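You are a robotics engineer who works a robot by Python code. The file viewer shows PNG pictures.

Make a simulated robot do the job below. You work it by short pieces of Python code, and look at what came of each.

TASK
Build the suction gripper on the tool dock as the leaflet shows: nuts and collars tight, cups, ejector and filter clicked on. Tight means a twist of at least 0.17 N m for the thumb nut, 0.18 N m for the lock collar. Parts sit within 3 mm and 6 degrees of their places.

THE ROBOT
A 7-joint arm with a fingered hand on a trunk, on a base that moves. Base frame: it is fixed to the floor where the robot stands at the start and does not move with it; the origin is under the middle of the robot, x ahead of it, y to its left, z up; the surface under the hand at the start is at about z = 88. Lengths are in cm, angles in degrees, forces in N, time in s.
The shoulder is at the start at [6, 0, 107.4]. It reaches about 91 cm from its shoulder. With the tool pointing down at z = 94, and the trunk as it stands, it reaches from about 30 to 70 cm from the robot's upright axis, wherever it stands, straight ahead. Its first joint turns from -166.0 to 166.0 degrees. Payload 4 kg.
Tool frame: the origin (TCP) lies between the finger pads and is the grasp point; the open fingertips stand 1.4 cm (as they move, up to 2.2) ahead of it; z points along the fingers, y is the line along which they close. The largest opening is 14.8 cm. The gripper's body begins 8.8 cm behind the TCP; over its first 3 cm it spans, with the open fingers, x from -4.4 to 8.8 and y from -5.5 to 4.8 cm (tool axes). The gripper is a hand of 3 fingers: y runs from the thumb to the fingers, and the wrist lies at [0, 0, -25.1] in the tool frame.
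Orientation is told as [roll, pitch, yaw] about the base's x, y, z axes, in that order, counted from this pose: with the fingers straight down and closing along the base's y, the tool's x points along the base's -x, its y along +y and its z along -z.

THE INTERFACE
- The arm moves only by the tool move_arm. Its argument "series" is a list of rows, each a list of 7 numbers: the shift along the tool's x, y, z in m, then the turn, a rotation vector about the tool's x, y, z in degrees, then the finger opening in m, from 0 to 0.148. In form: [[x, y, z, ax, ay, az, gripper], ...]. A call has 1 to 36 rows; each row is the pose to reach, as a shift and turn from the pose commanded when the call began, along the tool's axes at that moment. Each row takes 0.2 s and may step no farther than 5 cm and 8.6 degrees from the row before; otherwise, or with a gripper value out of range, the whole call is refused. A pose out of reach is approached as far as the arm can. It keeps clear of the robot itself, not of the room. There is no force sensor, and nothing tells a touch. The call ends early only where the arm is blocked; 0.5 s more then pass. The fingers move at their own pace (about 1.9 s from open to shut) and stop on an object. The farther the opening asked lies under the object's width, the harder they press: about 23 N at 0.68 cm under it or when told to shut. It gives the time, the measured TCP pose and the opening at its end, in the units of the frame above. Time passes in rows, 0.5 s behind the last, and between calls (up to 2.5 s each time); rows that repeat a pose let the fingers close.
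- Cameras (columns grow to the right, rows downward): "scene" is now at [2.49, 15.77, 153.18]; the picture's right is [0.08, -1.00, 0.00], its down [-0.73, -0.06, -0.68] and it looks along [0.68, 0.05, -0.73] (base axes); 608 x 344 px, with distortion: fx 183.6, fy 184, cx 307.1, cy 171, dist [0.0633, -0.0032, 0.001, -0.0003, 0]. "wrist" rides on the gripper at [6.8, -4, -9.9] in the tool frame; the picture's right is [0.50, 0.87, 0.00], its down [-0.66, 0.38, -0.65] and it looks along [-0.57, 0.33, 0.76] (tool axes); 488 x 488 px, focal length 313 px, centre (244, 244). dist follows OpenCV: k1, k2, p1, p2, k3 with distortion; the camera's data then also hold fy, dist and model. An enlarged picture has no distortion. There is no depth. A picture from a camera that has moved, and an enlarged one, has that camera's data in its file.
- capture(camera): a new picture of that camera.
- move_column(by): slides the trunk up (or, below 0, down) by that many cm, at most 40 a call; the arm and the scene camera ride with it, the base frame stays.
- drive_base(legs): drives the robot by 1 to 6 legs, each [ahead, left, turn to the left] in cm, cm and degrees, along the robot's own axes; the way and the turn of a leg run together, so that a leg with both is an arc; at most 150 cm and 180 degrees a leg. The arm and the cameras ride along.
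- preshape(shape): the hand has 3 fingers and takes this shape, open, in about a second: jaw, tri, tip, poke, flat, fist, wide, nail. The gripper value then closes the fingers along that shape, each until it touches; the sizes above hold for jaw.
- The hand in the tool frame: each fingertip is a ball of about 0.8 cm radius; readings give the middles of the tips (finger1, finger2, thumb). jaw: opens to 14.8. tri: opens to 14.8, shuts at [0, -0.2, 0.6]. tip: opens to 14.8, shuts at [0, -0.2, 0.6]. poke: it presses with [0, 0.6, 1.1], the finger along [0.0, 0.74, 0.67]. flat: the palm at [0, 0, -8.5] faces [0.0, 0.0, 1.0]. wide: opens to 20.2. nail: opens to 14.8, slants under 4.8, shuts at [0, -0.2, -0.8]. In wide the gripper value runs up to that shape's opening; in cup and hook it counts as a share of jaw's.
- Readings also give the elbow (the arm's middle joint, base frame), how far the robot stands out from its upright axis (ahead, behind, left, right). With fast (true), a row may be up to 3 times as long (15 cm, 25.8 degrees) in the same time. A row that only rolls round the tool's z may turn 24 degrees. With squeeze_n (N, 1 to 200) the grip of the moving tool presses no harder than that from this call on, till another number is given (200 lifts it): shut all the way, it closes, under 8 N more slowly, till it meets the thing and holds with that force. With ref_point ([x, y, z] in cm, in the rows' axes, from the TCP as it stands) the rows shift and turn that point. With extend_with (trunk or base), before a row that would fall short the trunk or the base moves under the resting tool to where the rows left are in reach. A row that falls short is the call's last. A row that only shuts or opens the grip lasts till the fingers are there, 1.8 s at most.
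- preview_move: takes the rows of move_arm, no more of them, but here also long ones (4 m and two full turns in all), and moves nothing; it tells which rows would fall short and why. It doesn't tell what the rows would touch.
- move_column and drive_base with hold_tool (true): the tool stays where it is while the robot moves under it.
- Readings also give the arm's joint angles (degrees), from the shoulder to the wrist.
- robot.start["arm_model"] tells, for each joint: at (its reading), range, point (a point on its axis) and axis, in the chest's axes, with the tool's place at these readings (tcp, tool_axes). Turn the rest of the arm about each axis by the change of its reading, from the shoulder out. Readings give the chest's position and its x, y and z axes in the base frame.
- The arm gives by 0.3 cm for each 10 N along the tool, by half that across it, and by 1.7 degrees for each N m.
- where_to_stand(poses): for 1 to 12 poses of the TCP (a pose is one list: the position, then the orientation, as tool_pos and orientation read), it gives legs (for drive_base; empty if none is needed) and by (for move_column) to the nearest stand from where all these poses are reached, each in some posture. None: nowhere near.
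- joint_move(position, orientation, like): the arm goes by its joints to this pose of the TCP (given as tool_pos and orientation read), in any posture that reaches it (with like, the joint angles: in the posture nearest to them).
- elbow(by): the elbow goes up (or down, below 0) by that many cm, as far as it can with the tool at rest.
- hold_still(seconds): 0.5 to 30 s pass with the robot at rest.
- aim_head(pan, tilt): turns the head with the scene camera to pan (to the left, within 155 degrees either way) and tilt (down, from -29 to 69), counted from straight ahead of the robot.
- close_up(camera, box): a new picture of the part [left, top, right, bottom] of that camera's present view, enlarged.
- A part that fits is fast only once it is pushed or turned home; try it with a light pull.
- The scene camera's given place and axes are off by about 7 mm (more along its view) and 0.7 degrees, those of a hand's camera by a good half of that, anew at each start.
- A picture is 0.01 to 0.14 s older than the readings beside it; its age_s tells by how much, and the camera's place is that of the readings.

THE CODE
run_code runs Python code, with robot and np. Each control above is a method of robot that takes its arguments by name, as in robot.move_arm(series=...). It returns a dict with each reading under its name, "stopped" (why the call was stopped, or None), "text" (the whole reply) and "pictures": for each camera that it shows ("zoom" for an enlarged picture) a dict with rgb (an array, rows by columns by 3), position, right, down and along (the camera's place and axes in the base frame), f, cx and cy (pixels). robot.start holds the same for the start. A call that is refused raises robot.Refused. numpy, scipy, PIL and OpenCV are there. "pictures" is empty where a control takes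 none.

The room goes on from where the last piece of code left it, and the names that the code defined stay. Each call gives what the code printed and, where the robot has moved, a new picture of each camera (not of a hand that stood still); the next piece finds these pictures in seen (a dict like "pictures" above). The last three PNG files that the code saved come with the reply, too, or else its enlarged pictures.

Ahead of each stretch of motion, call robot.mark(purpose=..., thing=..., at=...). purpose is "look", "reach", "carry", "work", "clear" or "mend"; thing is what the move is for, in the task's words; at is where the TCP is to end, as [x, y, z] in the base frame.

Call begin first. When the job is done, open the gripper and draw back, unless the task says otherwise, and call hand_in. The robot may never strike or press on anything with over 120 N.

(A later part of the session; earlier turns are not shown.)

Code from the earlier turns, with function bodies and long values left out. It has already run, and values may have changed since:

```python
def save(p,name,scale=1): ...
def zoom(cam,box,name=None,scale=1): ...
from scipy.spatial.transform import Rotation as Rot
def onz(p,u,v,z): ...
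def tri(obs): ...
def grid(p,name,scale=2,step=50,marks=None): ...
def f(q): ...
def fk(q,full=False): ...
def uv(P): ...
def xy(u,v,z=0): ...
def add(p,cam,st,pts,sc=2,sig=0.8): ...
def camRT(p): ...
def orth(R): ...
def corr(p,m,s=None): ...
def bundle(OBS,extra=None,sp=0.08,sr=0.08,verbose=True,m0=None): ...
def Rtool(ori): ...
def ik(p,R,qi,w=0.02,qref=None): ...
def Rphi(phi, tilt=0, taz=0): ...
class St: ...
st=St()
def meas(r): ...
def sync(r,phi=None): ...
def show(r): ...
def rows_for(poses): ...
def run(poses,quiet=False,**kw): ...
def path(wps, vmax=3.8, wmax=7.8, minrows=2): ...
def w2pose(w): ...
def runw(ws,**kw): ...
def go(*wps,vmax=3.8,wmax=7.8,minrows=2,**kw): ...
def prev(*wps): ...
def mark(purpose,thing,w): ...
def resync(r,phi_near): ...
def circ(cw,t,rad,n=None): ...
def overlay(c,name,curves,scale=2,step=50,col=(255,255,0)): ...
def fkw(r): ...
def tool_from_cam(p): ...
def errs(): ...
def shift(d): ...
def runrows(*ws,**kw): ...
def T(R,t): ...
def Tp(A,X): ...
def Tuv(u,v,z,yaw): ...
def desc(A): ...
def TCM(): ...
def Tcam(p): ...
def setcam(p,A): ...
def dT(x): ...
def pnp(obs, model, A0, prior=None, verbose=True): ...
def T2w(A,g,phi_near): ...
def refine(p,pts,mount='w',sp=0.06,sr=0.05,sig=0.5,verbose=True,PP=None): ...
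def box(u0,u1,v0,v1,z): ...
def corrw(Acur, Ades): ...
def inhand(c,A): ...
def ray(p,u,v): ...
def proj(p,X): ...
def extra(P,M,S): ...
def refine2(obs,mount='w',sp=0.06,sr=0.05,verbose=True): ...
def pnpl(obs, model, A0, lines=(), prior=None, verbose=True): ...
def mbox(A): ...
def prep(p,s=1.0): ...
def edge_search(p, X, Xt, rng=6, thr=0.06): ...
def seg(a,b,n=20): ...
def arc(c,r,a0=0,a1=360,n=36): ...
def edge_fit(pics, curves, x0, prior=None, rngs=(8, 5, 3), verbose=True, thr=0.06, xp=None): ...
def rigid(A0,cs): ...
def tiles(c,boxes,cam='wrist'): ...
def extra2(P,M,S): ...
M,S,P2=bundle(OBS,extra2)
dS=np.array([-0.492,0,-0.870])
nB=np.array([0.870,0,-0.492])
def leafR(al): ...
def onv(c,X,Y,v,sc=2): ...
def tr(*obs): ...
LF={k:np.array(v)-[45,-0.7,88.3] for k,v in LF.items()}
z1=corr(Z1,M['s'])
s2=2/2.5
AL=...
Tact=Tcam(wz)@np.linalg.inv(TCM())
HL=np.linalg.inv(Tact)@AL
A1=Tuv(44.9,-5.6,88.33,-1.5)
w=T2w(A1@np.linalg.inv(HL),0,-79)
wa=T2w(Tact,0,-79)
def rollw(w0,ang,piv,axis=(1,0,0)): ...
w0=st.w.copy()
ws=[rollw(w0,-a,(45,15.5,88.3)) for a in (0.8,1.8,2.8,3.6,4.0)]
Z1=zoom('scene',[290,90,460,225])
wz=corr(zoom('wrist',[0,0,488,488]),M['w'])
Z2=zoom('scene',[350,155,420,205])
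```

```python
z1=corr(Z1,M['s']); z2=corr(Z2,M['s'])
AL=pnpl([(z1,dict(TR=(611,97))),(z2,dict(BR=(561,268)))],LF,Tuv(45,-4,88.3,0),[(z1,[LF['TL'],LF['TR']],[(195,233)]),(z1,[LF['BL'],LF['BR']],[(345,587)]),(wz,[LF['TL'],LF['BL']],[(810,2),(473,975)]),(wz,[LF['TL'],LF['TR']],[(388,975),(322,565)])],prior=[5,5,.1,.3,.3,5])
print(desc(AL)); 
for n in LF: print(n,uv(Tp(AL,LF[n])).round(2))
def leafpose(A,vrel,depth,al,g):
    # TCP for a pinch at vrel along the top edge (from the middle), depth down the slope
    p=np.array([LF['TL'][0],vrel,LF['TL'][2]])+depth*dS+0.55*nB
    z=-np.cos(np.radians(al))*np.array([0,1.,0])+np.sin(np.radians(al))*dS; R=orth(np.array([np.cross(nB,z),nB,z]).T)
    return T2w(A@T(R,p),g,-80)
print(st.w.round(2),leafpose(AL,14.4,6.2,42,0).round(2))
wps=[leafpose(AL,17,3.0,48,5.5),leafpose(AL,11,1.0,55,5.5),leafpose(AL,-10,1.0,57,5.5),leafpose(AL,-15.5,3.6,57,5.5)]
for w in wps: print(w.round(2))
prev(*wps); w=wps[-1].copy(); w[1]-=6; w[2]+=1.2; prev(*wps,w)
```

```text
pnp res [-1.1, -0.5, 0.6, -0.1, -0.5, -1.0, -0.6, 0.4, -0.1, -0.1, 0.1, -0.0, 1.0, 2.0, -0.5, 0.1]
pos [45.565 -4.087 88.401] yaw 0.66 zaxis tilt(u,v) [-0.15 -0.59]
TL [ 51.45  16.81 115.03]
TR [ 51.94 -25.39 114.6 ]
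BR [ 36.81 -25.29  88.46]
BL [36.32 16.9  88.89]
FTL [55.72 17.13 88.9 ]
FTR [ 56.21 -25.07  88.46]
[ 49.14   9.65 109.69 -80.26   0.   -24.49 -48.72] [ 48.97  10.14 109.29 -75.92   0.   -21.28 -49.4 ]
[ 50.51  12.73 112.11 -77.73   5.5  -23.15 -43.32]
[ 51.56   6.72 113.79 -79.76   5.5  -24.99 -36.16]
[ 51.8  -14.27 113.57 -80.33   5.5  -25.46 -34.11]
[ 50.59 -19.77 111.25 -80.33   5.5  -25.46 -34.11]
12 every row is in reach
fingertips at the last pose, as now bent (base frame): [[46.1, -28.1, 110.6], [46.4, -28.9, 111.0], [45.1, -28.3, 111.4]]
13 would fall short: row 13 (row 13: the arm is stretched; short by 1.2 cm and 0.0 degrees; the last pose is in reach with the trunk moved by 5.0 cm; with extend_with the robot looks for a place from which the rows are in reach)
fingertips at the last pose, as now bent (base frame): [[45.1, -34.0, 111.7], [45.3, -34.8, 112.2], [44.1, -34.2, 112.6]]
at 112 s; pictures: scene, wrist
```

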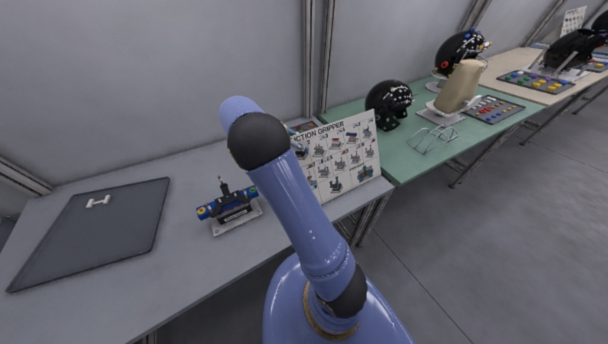

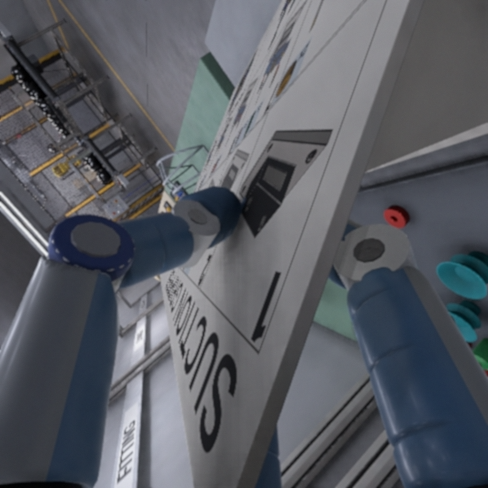

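```python
A0=Tuv(45.55,-3.95,88.32,0.66)
wps=[leafpose(A0,17,3.2,48,5.5),leafpose(A0,11,1.0,55,5.5),leafpose(A0,-10,1.0,57,5.5),leafpose(A0,-15.5,3.6,57,5.5)]
mark('mend','leaflet stand',wps[-1])
w=st.w.copy(); w[2]-=0.4; w2=w.copy(); w2[4]=5.5
r=runw([w,w2,w2],quiet=True)
ws=path(wps,vmax=3.5); w=wps[-1].copy(); w[4]=0
r=runw(ws+[wps[-1],w,w,w],squeeze_n=23)
mark('work','leaflet stand, to get at the small parts',(w[0],w[1]-26,w[2]))
ws=[np.r_[w[0]-dz*0.4,w[1],w[2]+dz,w[3:]] for dz in (0.3,0.7,1.1,1.3)]
r=runw(ws); e=errs()
Z1=zoom('scene',[290,90,460,225]); grid(Z1,'a.png',2)
Z2=zoom('scene',[350,155,420,205]); grid(Z2,'c.png',2)
```

```text
t 120.5 tcp [ 50.54 -19.21 111.23] cmd [ 50.64 -19.39 111.32] err [-0.1   0.19 -0.09] [-0.01 -0.53  0.14] open 0.58 tips [[0.43, 0.12, 0.48], [-0.56, 0.13, 0.47], [0.01, -1.25, 0.3]] 
  q [19.3, 47.9, -23.7, 47.0, -25.5, 88.1, -44.3] elbow [ 34.  13. 127.] chest [  2.7   23.35 107.19] stopped None
t 121.6 tcp [ 50.18 -19.33 112.61] cmd [ 50.12 -19.39 112.62] err [ 0.07  0.06 -0.01] [-0.11 -0.55  0.04] open 0.58 tips [[0.43, 0.12, 0.48], [-0.56, 0.13, 0.47], [0.01, -1.25, 0.3]] 
  q [19.7, 47.2, -23.8, 45.6, -25.6, 89.5, -45.7] elbow [ 33.  13. 127.] chest [  2.7   23.35 107.19] stopped None
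   tool [ 0.07  0.06 -0.01 -0.02 -0.56  0.04]
   cam [ 0.1   0.05  0.    0.02 -0.46  0.02]
   fk [ 0.06  0.04 -0.04  0.02 -0.46  0.01]
at 122 s; pictures: scene, wrist, a.png, c.png
```

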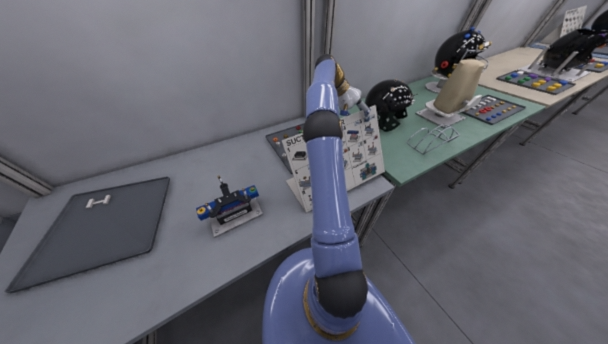

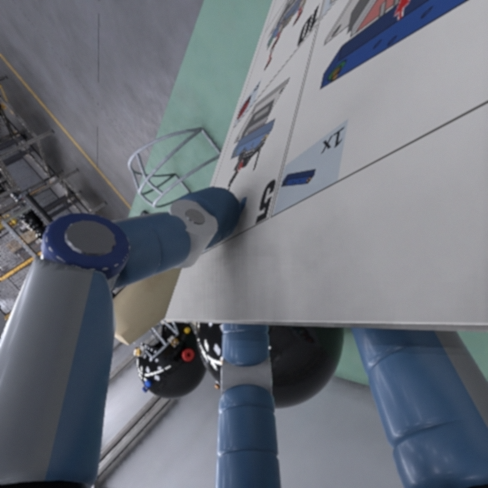

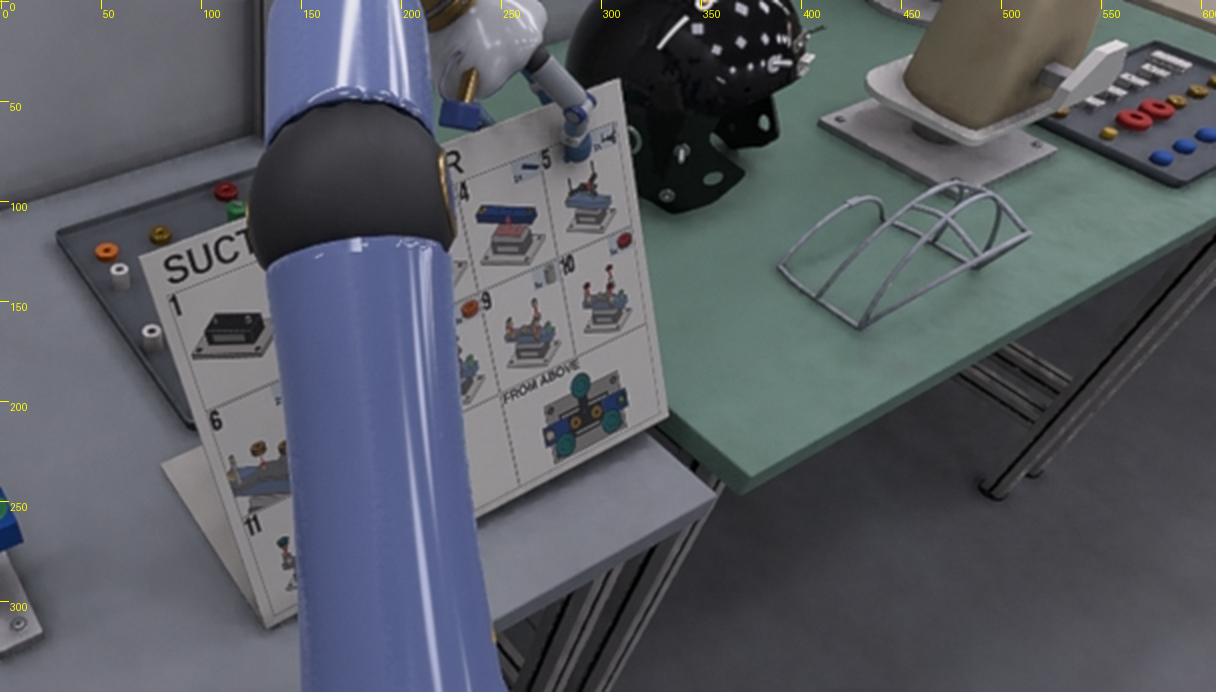

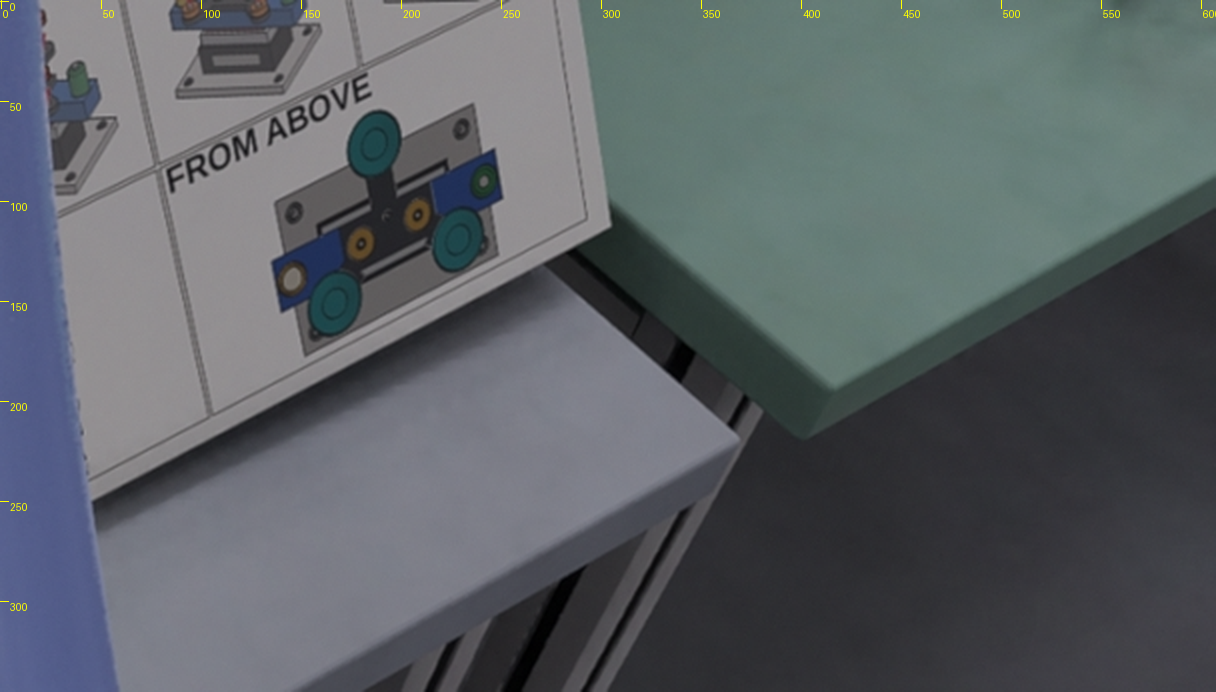

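```python
z1=corr(Z1,M['s']); z2=corr(Z2,M['s']); wz=corr(zoom('wrist',[0,0,488,488]),M['w'])
AL=pnpl([(z1,dict(TR=(619,80),TL=(139,257),BL=(271,627),FTL=(161,467))),(z2,dict(BR=(612,226))),(wz,dict(TR=(332,640)))],LF,Tuv(45,-4,89,0),[(wz,[LF['TL'],LF['TR']],[(974,648)])])
print(desc(AL)); 
for n in LF: print(n,uv(Tp(AL,LF[n])).round(2))
if min(Tp(AL,LF['BR'])[2],Tp(AL,LF['FTR'])[2])>89.2:
    r=robot.drive_base(legs=[[0,-7,0]]); print(r['text']); st.r=r
    Z1=zoom('scene',[270,90,440,225]); grid(Z1,'a.png',2)
```

```text
pnp res [0.1, -1.1, 0.8, 0.2, -1.3, 1.7, -0.7, -1.9, 0.6, 0.1, 0.4, 0.6, 0.1]
pos [45.457 -5.592 89.02 ] yaw 0.02 zaxis tilt(u,v) [-0.22  2.36]
TL [ 51.55  16.58 114.55]
TR [ 51.56 -25.59 116.29]
BR [ 36.46 -26.66  90.15]
BL [36.45 15.5  88.42]
FTL [55.85 15.5  88.44]
FTR [ 55.86 -26.66  90.18]
time: 122.9
tool_pos: [44.69, -34.79, 112.68]
orientation: [-33.5, -28.3, -81.9]
opening: 0.58
shape: jaw
fingertips: [[0.43, 0.12, 0.48], [-0.56, 0.13, 0.47], [0.01, -1.25, 0.3]]
joint angles: [19.7, 47.2, -23.8, 45.7, -25.6, 89.4, -45.6]
elbow: [33.89, -0.34, 127.8]
trunk travel left (down, up): [-50.8, 8.2]
robot x, y, heading: [5.16, 15.98, -10.4]
stands out: [63.7, 33.2, 30.6, 45.2]
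chest position: [5.44, 15.65, 107.27]
chest axes: [[0.9844, -0.1762, -0.0002], [0.1762, 0.9844, 0.0003], [0.0002, -0.0003, 1.0]]
head pan, tilt: [-30.0, 46.9]
at 123 s; pictures: scene, wrist, a.png
```

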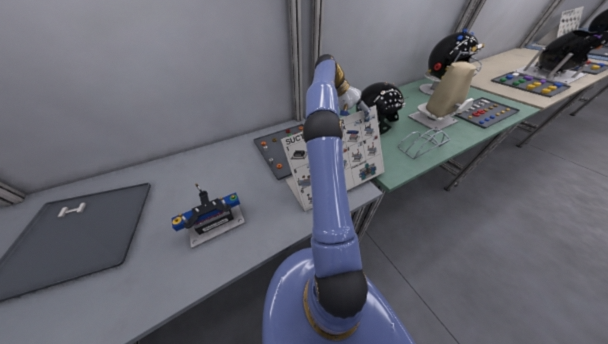

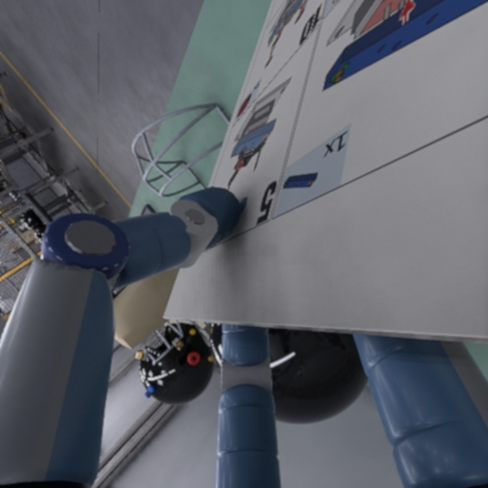

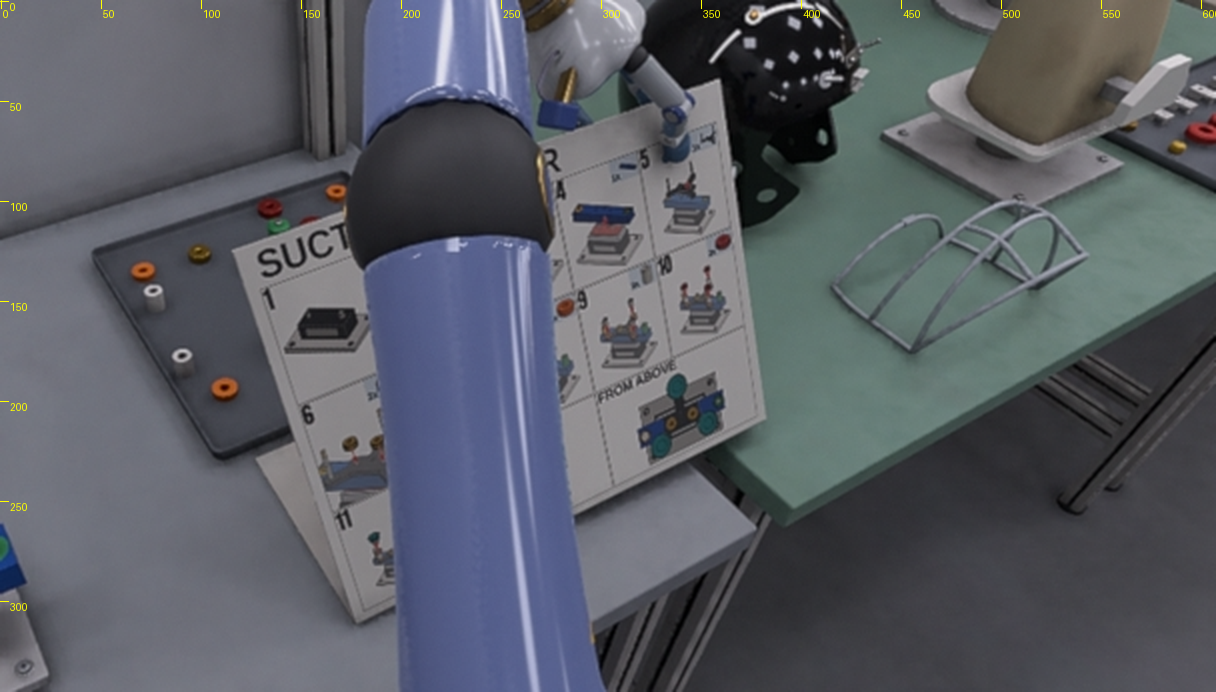

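```python
z1=corr(Z1,M['s']); wz=corr(zoom('wrist',[0,0,488,488]),M['w'])
AL=pnpl([(z1,dict(TR=(719,80),TL=(233,251),BL=(361,622),FTL=(256,460),BR=(767,419))),(wz,dict(TR=(326,637)))],LF,Tuv(45,-12,89,0),[(wz,[LF['TL'],LF['TR']],[(974,676)])])
print(desc(AL)); 
for n in LF: print(n,uv(Tp(AL,LF[n])).round(2))
def resync2(r,g=None):
    p,R=meas(r); ph=st.w[3]; st.p=p; st.R=R; st.w=T2w(T(R,p),st.w[4] if g is None else g,ph); st.r=r
resync2(r)
w=st.w.copy(); w[0]-=3.2; w[1]-=6.5
r=go(w,vmax=1.5); e=errs()
Z1=zoom('scene',[280,90,450,225]); grid(Z1,'a.png',2)
```

```text
pnp res [0.6, -1.5, 0.1, -0.3, -1.2, 1.6, -0.2, -1.2, 0.9, -0.6, 0.4, 0.2, 0.1]
pos [ 45.633 -12.546  89.082] yaw -1.36 zaxis tilt(u,v) [0.04 2.47]
TL [ 52.35   9.52 114.55]
TR [ 51.35 -32.63 116.37]
BR [ 36.14 -33.39  90.29]
BL [37.14  8.75 88.47]
FTL [56.53  8.29 88.43]
FTR [ 55.53 -33.86  90.24]
t 124.6 tcp [ 46.88 -32.84 112.62] cmd [ 46.88 -32.96 112.68] err [ 0.01  0.11 -0.06] [ 0.   0.  -0.1] open 0.58 tips [[0.43, 0.12, 0.48], [-0.69, 0.11, 0.65], [0.01, -1.25, 0.3]] 
  q [27.8, 49.8, -23.6, 40.7, -24.7, 86.8, -51.9] elbow [ 33.   2. 126.] chest [  2.62  16.41 107.27] stopped None
   tool [ 0.01  0.11 -0.06  0.    0.   -0.1 ]
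   cam [-0.01 -0.06 -0.03 -0.16 -0.01 -0.01]
   fk [-0.09  0.12 -0.08 -0.06 -0.   -0.08]
at 125 s; pictures: scene, wrist, a.png
```

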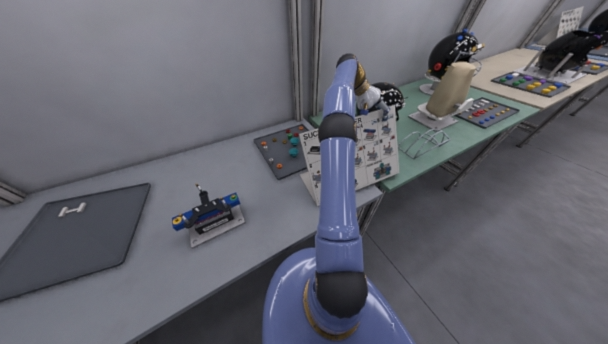

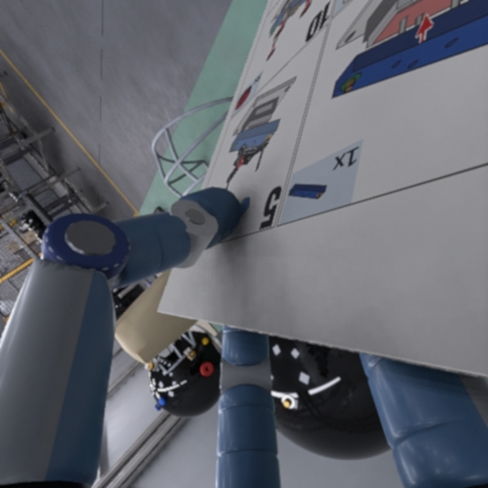

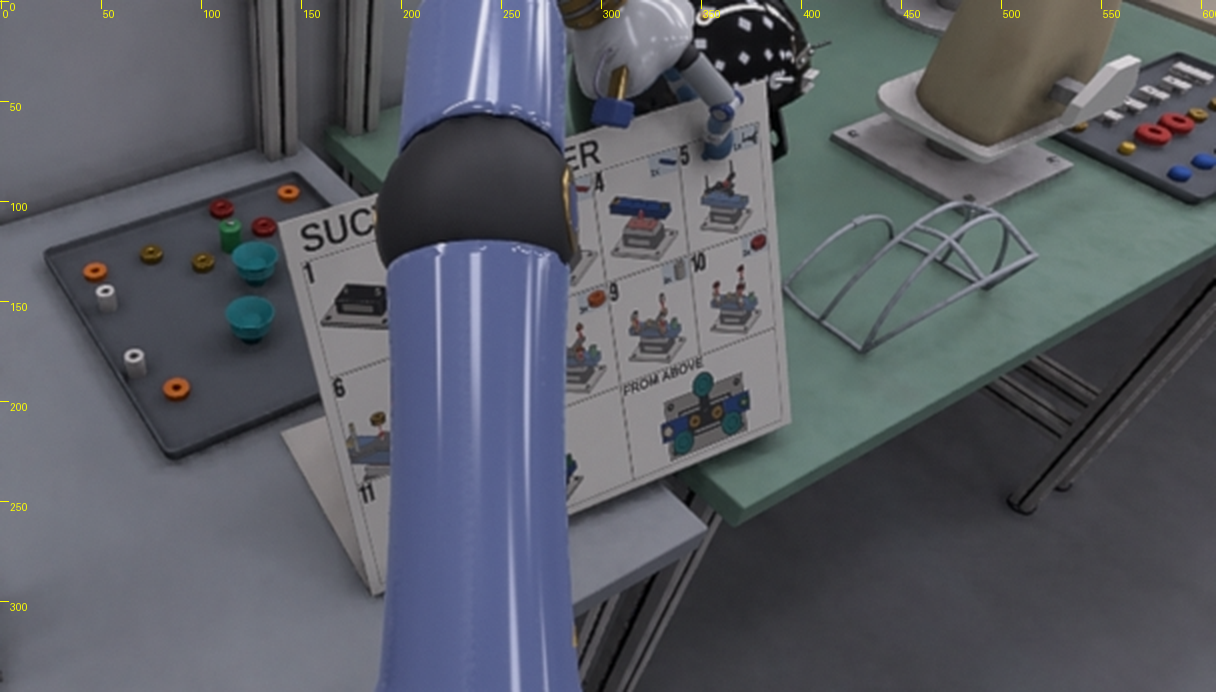

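```python
z1=corr(Z1,M['s']); wz=corr(zoom('wrist',[0,0,488,488]),M['w'])
AL=pnpl([(z1,dict(TR=(764,81),TL=(278,220),BL=(375,595),FTL=(281,434),BR=(791,422))),(wz,dict(TR=(315,622)))],LF,Tuv(44,-19,89,-5),[(wz,[LF['TL'],LF['TR']],[(974,757)])])
print(desc(AL)); 
for n in LF: print(n,uv(Tp(AL,LF[n])).round(2))
print('cage',uv(onz(z1,786/2,288/2,88.6)).round(1),uv(onz(z1,863/2,350/2,88.6)).round(1))
```

```text
pnp res [1.1, -1.3, 0.5, 0.7, -0.8, 1.2, -0.9, -1.4, 1.0, 0.8, 0.5, 0.3, 0.0]
pos [ 43.448 -18.648  89.155] yaw -5.91 zaxis tilt(u,v) [0.23 2.12]
TL [ 51.89   2.67 114.75]
TR [ 47.55 -39.28 116.32]
BR [ 32.33 -38.68  90.24]
BL [36.67  3.26 88.67]
FTL [55.96  1.27 88.62]
FTR [ 51.62 -40.68  90.19]
cage [ 46.9 -55.4  88.6] [ 36.4 -54.4  88.6]
at 125 s; pictures: 290_zoom.png
```

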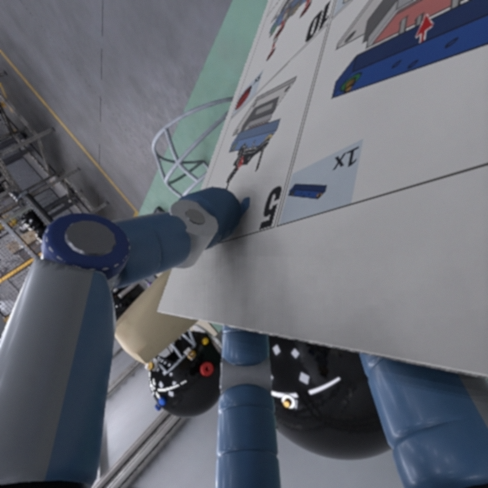

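```python
r=robot.drive_base(legs=[[0,-12.8,0]]); resync2(r); print(uv(r['chest position']),st.w.round(2),r['stopped'])
w0=st.w.copy()
ws=[np.r_[w0[0],w0[1]-0.6*k,w0[2]-1.3*k,w0[3:]] for k in (0.25,0.6,0.9,1.0)]
r=runw(ws); e=errs()
Z1=zoom('scene',[270,90,440,225]); grid(Z1,'a.png',2)
```

```text
[  2.72584172   3.52984233 107.3       ] [ 46.79 -45.71 112.55 -80.53   0.   -25.28 -34.49] None
t 127.3 tcp [ 46.82 -46.17 111.3 ] cmd [ 46.79 -46.31 111.25] err [0.02 0.14 0.05] [0. 0. 0.] open 0.58 tips [[0.43, 0.12, 0.48], [-0.69, 0.11, 0.65], [0.01, -1.25, 0.3]] 
  q [28.1, 50.4, -23.5, 41.9, -24.7, 85.0, -51.2] elbow [ 33. -11. 126.] chest [  2.61   3.64 107.24] stopped None
   tool [ 0.02  0.14  0.05 -0.    0.    0.  ]
   cam [ 0.07  0.05  0.03 -0.13 -0.05  0.07]
   fk [-0.    0.12  0.05 -0.12 -0.01  0.02]
at 127 s; pictures: scene, wrist, a.png
```

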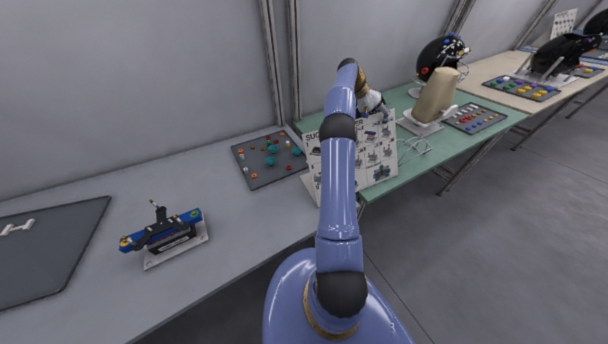

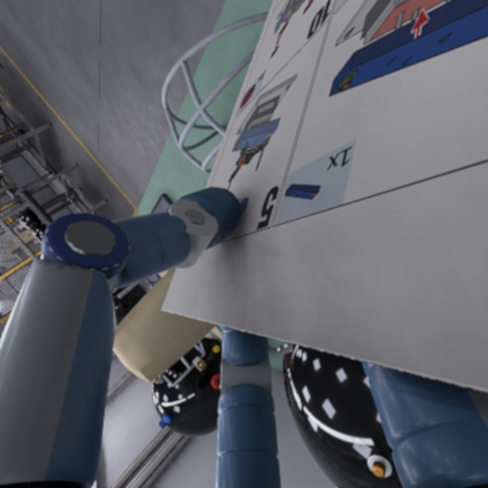

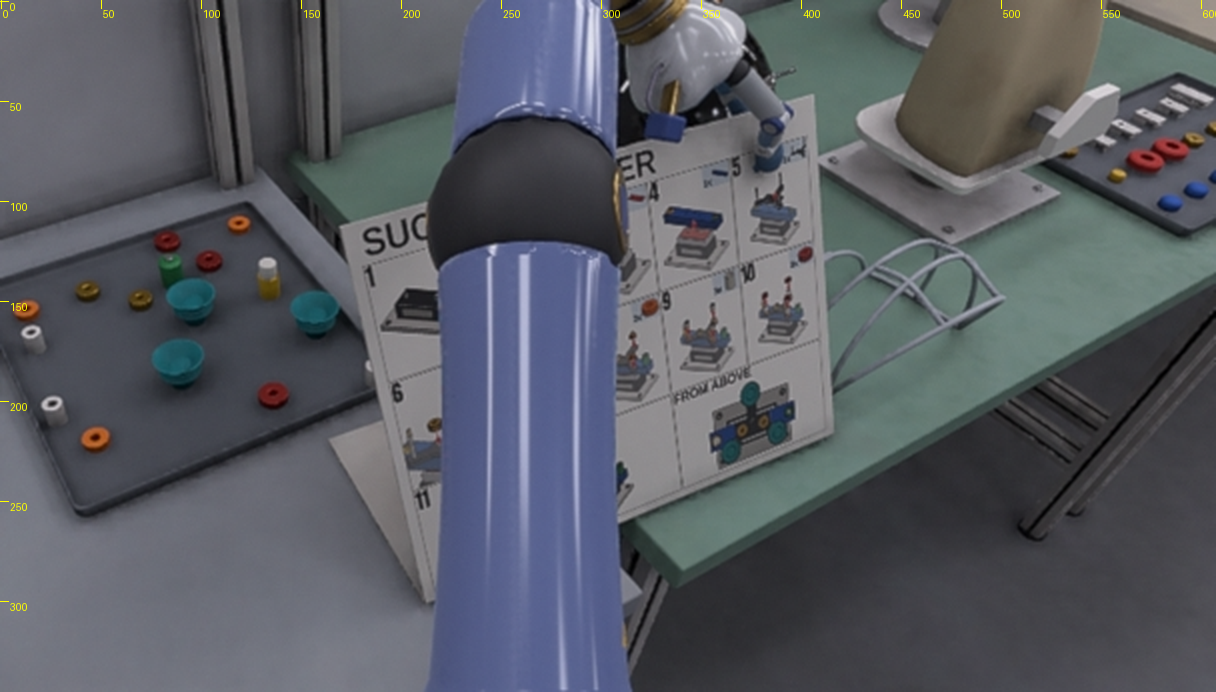

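```python
z1=corr(Z1,M['s']); wz=corr(zoom('wrist',[0,0,488,488]),M['w'])
AL=pnpl([(z1,dict(TR=(814,95),TL=(341,228),BL=(427,602),FTL=(330,440),BR=(834,434))),(wz,dict(TR=(322,618)))],LF,Tuv(43,-31,88.3,-6),[(wz,[LF['TL'],LF['TR']],[(974,785)])])
print(desc(AL)); 
for n in LF: print(n,uv(Tp(AL,LF[n])).round(2))
T2a=zoom('scene',[225,122,325,197]); grid(T2a,'a.png',2.5)
wps=[(48.5,-42,116,-80,5.5,-20,-33),(47.5,-24,119.3,-75,7,-2,-24),(52,-4,117,-68,7,6,-8),(67,3.5,102,-61,7,9,0),(72.8,5.6,93.5,-60,7,2,0)]
prev(*wps); prev(*wps,(72.8,5.6,89.8,-60,7,0,0))
```

```text
pnp res [0.3, -1.0, -0.3, -1.3, -0.1, 1.2, -1.1, -1.2, 0.9, -0.3, 0.1, 0.8, 0.4]
pos [ 43.25  -31.248  88.28 ] yaw -4.82 zaxis tilt(u,v) [-0.05  0.23]
TL [ 51.18 -10.64 114.6 ]
TR [ 47.63 -52.69 114.77]
BR [ 32.51 -51.52  88.65]
BL [36.06 -9.47 88.49]
FTL [ 55.39 -11.1   88.46]
FTR [ 51.84 -53.15  88.63]
22 every row is in reach
fingertips at the last pose, as now bent (base frame): [[72.7, -6.8, 92.9], [73.0, -7.7, 92.9], [71.6, -7.6, 93.0]]
23 every row is in reach
fingertips at the last pose, as now bent (base frame): [[72.7, -6.8, 89.3], [73.0, -7.7, 89.2], [71.6, -7.6, 89.4]]
at 127 s; pictures: scene, wrist, a.png
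```

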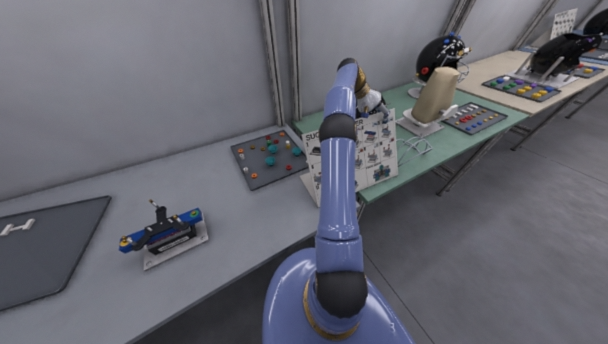

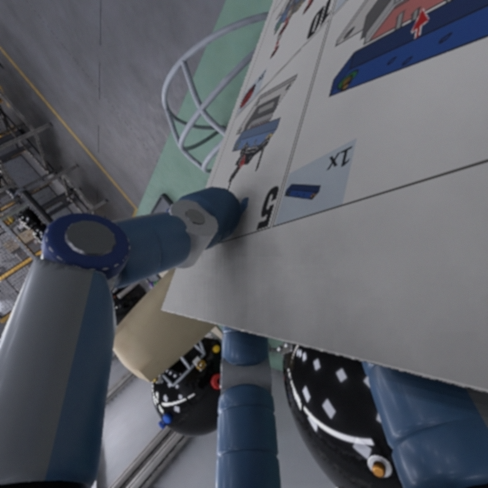

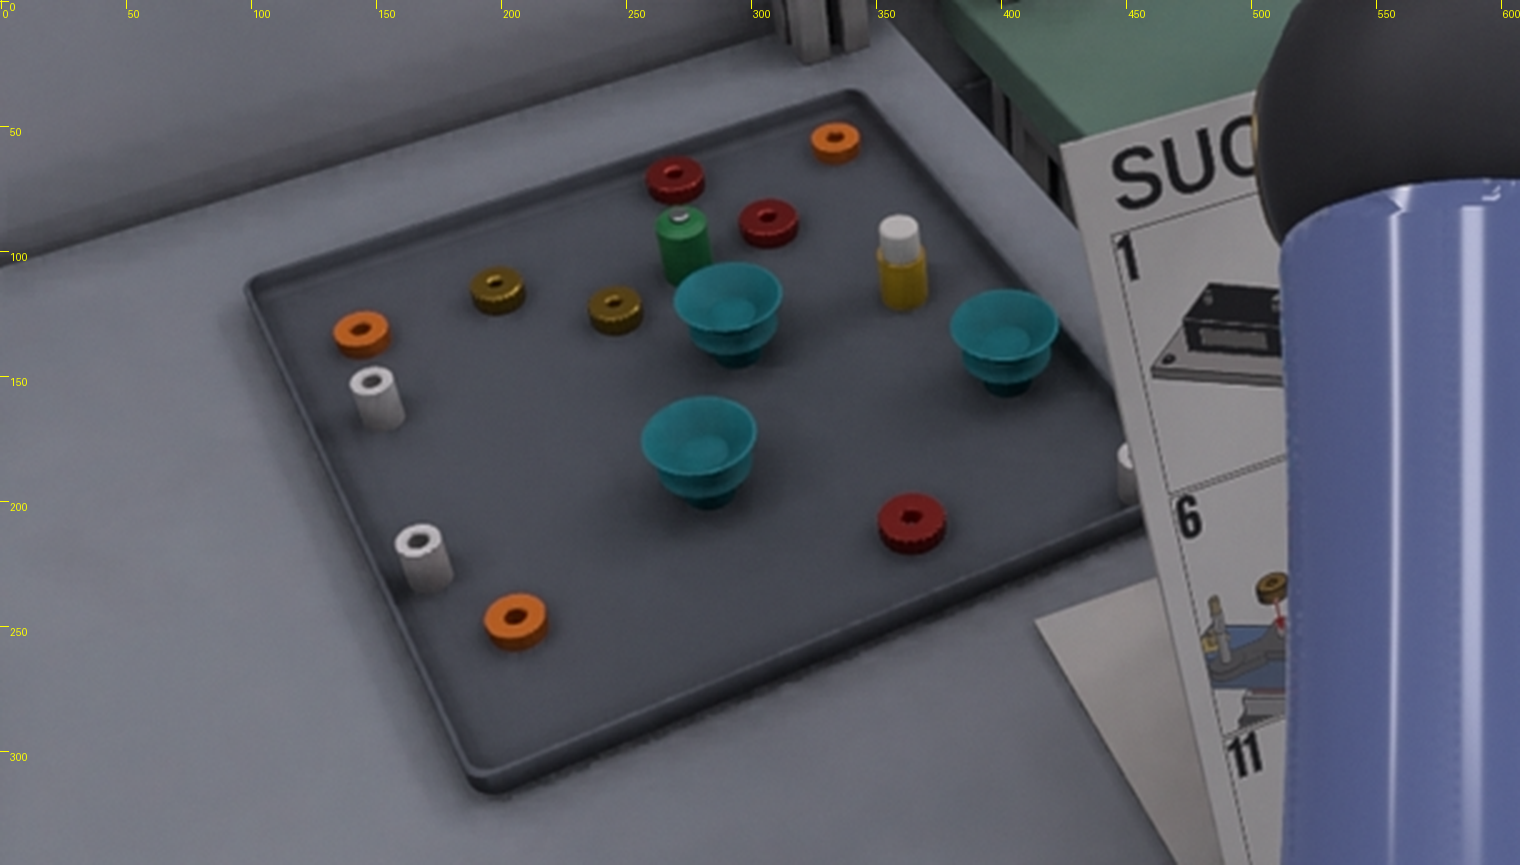

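```python
wps=[(49.9,-42,116.2,-79,5.5,-18,-37),(50,-32,120,-77,6,-7,-31),(50,-16,119.5,-73,7,0,-18),(55,-2,115,-67,7,7,-6),(67,3.5,102,-61,7,9,0),(72.8,5.3,93.8,-60,7,2,0)]
prev(*wps)
w=st.w.copy(); mark('clear','leaflet stand',wps[1]); w[4]=5.5
r=runw([w,w],quiet=True)
mark('reach','small-parts tray, to draw it into reach',(72.8,5.6,89.9))
r=go(*wps); e=errs()
T2w_=zoom('wrist',[0,0,488,488]); grid(T2w_,'a.png',2)
```

```text
22 every row is in reach
fingertips at the last pose, as now bent (base frame): [[72.6, -7.0, 93.2], [73.0, -8.0, 93.2], [71.5, -7.9, 93.3]]
t 134.2 tcp [72.98  5.52 93.53] cmd [72.8  5.3 93.8] err [ 0.18  0.22 -0.27] [-0.23  0.06 -0.14] open 6.96 tips [[3.67, 2.12, 0.59], [-3.73, 2.09, 0.68], [0.01, -4.19, 0.67]] 
  q [-2.5, 59.9, -2.1, 40.4, 1.6, 77.7, -28.7] elbow [ 39.   5. 121.] chest [  2.61   3.66 107.24] stopped None
   tool [ 0.18  0.22 -0.27 -0.24  0.01 -0.14]
   cam [ 0.03  0.2   0.08 -0.22  0.02 -0.16]
   fk [ 0.09  0.13 -0.06 -0.2  -0.02 -0.23]
at 134 s; pictures: scene, wrist, a.png
```

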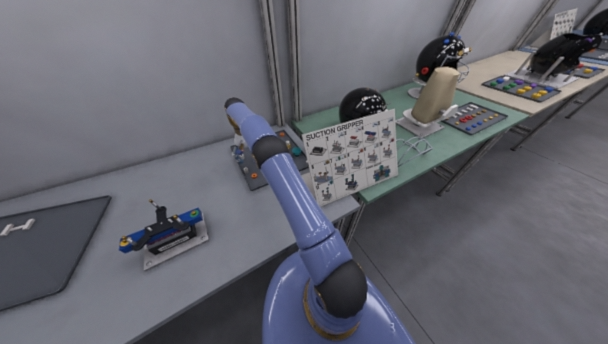

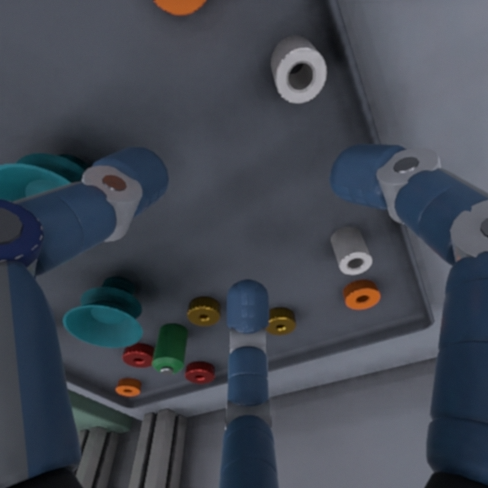

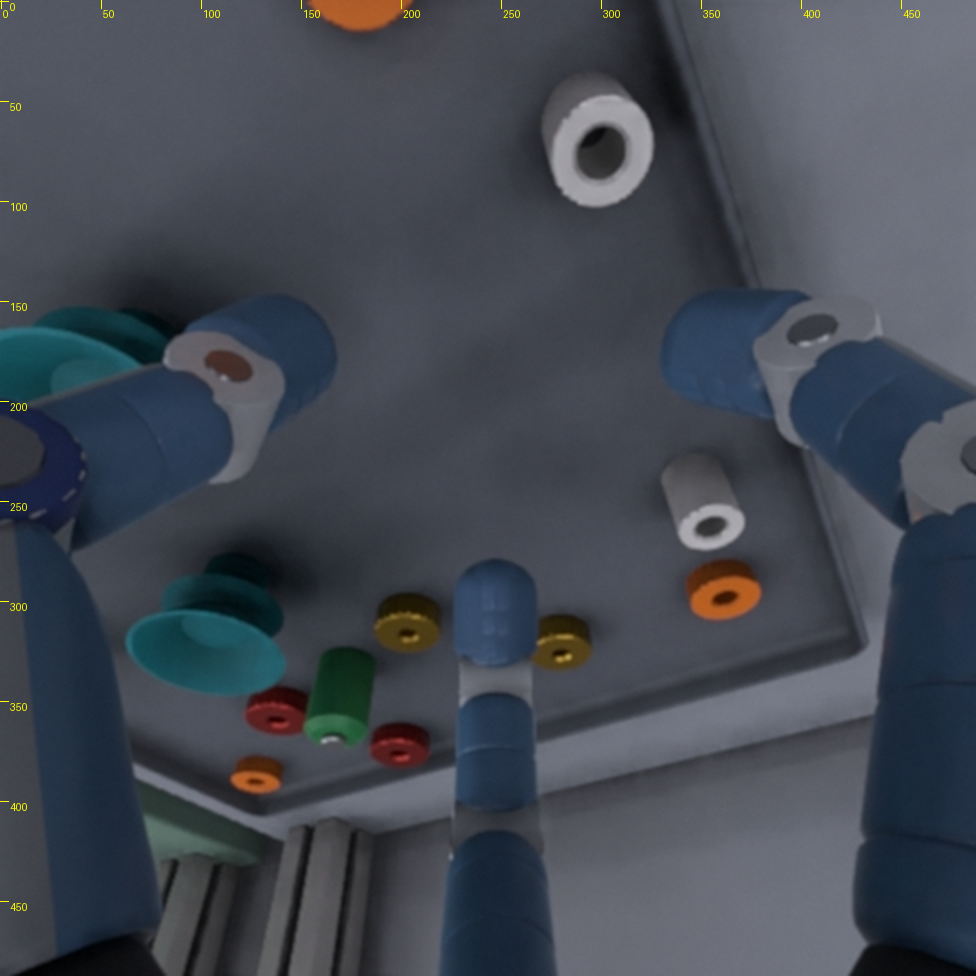

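```python
import inspect
names=[k for k,v in globals().items() if callable(v) and getattr(v,'__module__',None)=='__main__']
print(names)
print(st.w)
a=robot.capture(camera='scene'); b=robot.capture(camera='wrist')
from PIL import Image
Image.fromarray(a['pictures']['scene']['rgb']).resize((1216,688),Image.LANCZOS).save('s.png')
Image.fromarray(b['pictures']['wrist']['rgb']).resize((976,976),Image.LANCZOS).save('w.png')
print(a['text'])
```

```text
[]
[ 72.8   5.3  93.8 -60.    7.    2.    0. ]
taken
at 134 s; pictures: s.png, w.png
```

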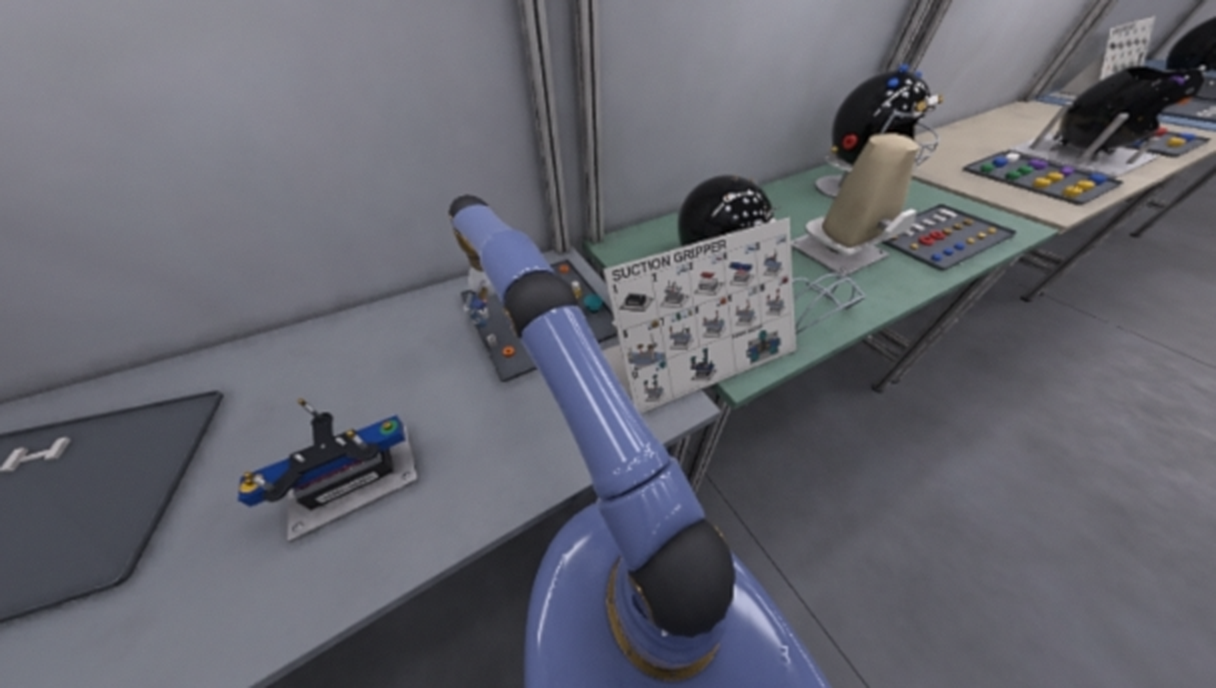

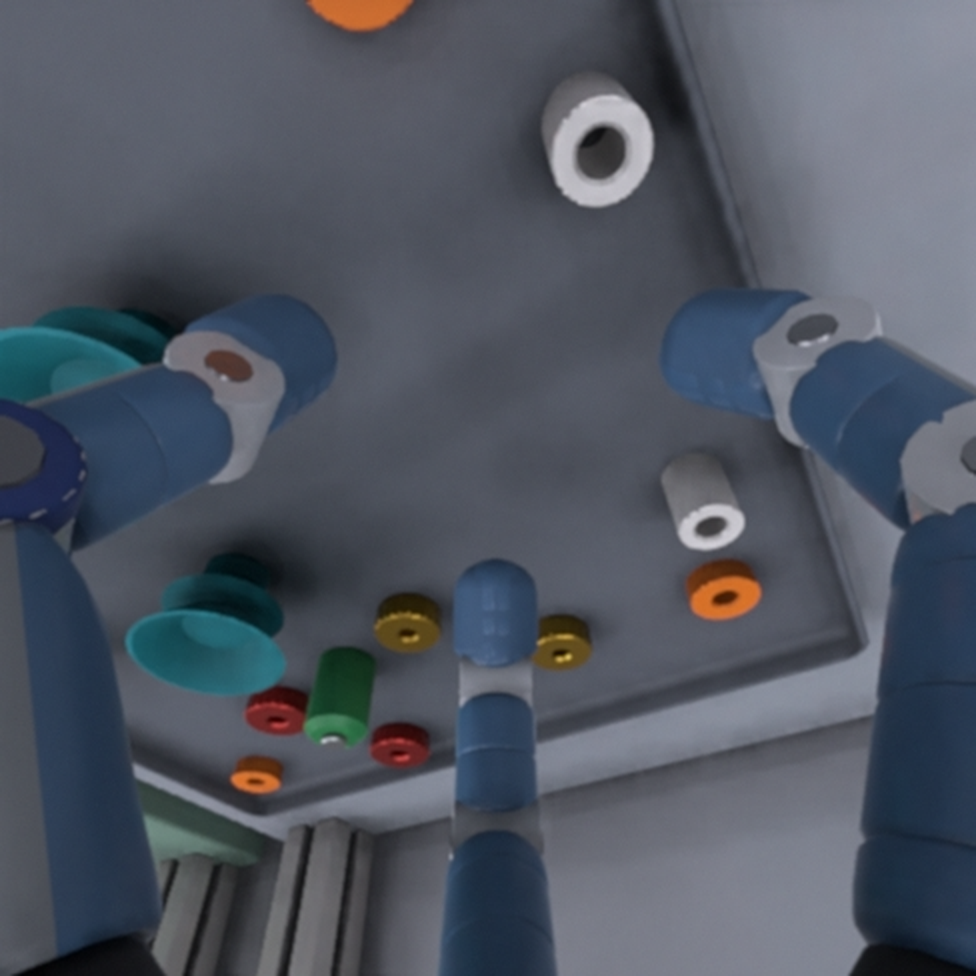

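```python
s0=zoom('scene',[215,115,325,205],'s0.png')
w=(72.8,5.5,90.0,-60,7,2,0)
mark('reach','parts tray',w)
r=go((72.8,5.4,91.2,-60,7,2,0),w,vmax=1.6)
errs()
w1=zoom('wrist',[0,0,488,488]); grid(w1,'w1.png',976/w1['rgb'].shape[1])
w=(72.8,6.7,90.0,-60,7,2,0)
mark('work','parts tray',w)
r=go(w,vmax=0.4)
errs()
w2=zoom('wrist',[0,0,488,488]); grid(w2,'w2.png',976/w2['rgb'].shape[1])
s1=zoom('scene',[215,115,325,205],'s1.png')
```

```text
t 135.3 tcp [72.93  5.64 90.03] cmd [72.8  5.5 90. ] err [0.13 0.14 0.03] [-0.23  0.06 -0.14] open 6.97 tips [[3.67, 2.12, 0.59], [-3.73, 2.09, 0.68], [0.01, -4.19, 0.67]] 
  q [-2.6, 61.5, -2.0, 43.9, 1.5, 72.7, -28.6] elbow [ 40.   5. 120.] chest [  2.61   3.67 107.24] stopped None
   tool [ 0.13  0.14  0.03 -0.24  0.01 -0.14]
   cam [ 0.24 -0.01 -0.06 -0.28  0.   -0.18]
   fk [ 0.09 -0.   -0.01 -0.27  0.08 -0.24]
t 136.6 tcp [72.75  6.74 90.07] cmd [72.8  6.7 90. ] err [-0.05  0.04  0.07] [-0.2  -0.04 -0.24] open 6.93 tips [[3.49, 2.07, 0.61], [-3.73, 2.09, 0.68], [-0.06, -4.37, 0.57]] 
  q [-3.6, 61.2, -1.9, 44.4, 1.6, 72.4, -27.6] elbow [ 40.   6. 120.] chest [  2.59   3.65 107.24] stopped None
   tool [-0.05  0.04  0.07 -0.19 -0.07 -0.24]
   cam [ 0.02 -0.12  0.03 -0.13 -0.04 -0.24]
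   fk [-0.01  0.01  0.06 -0.04 -0.03 -0.24]
at 137 s; pictures: scene, wrist, w1.png, w2.png, s1.png
```

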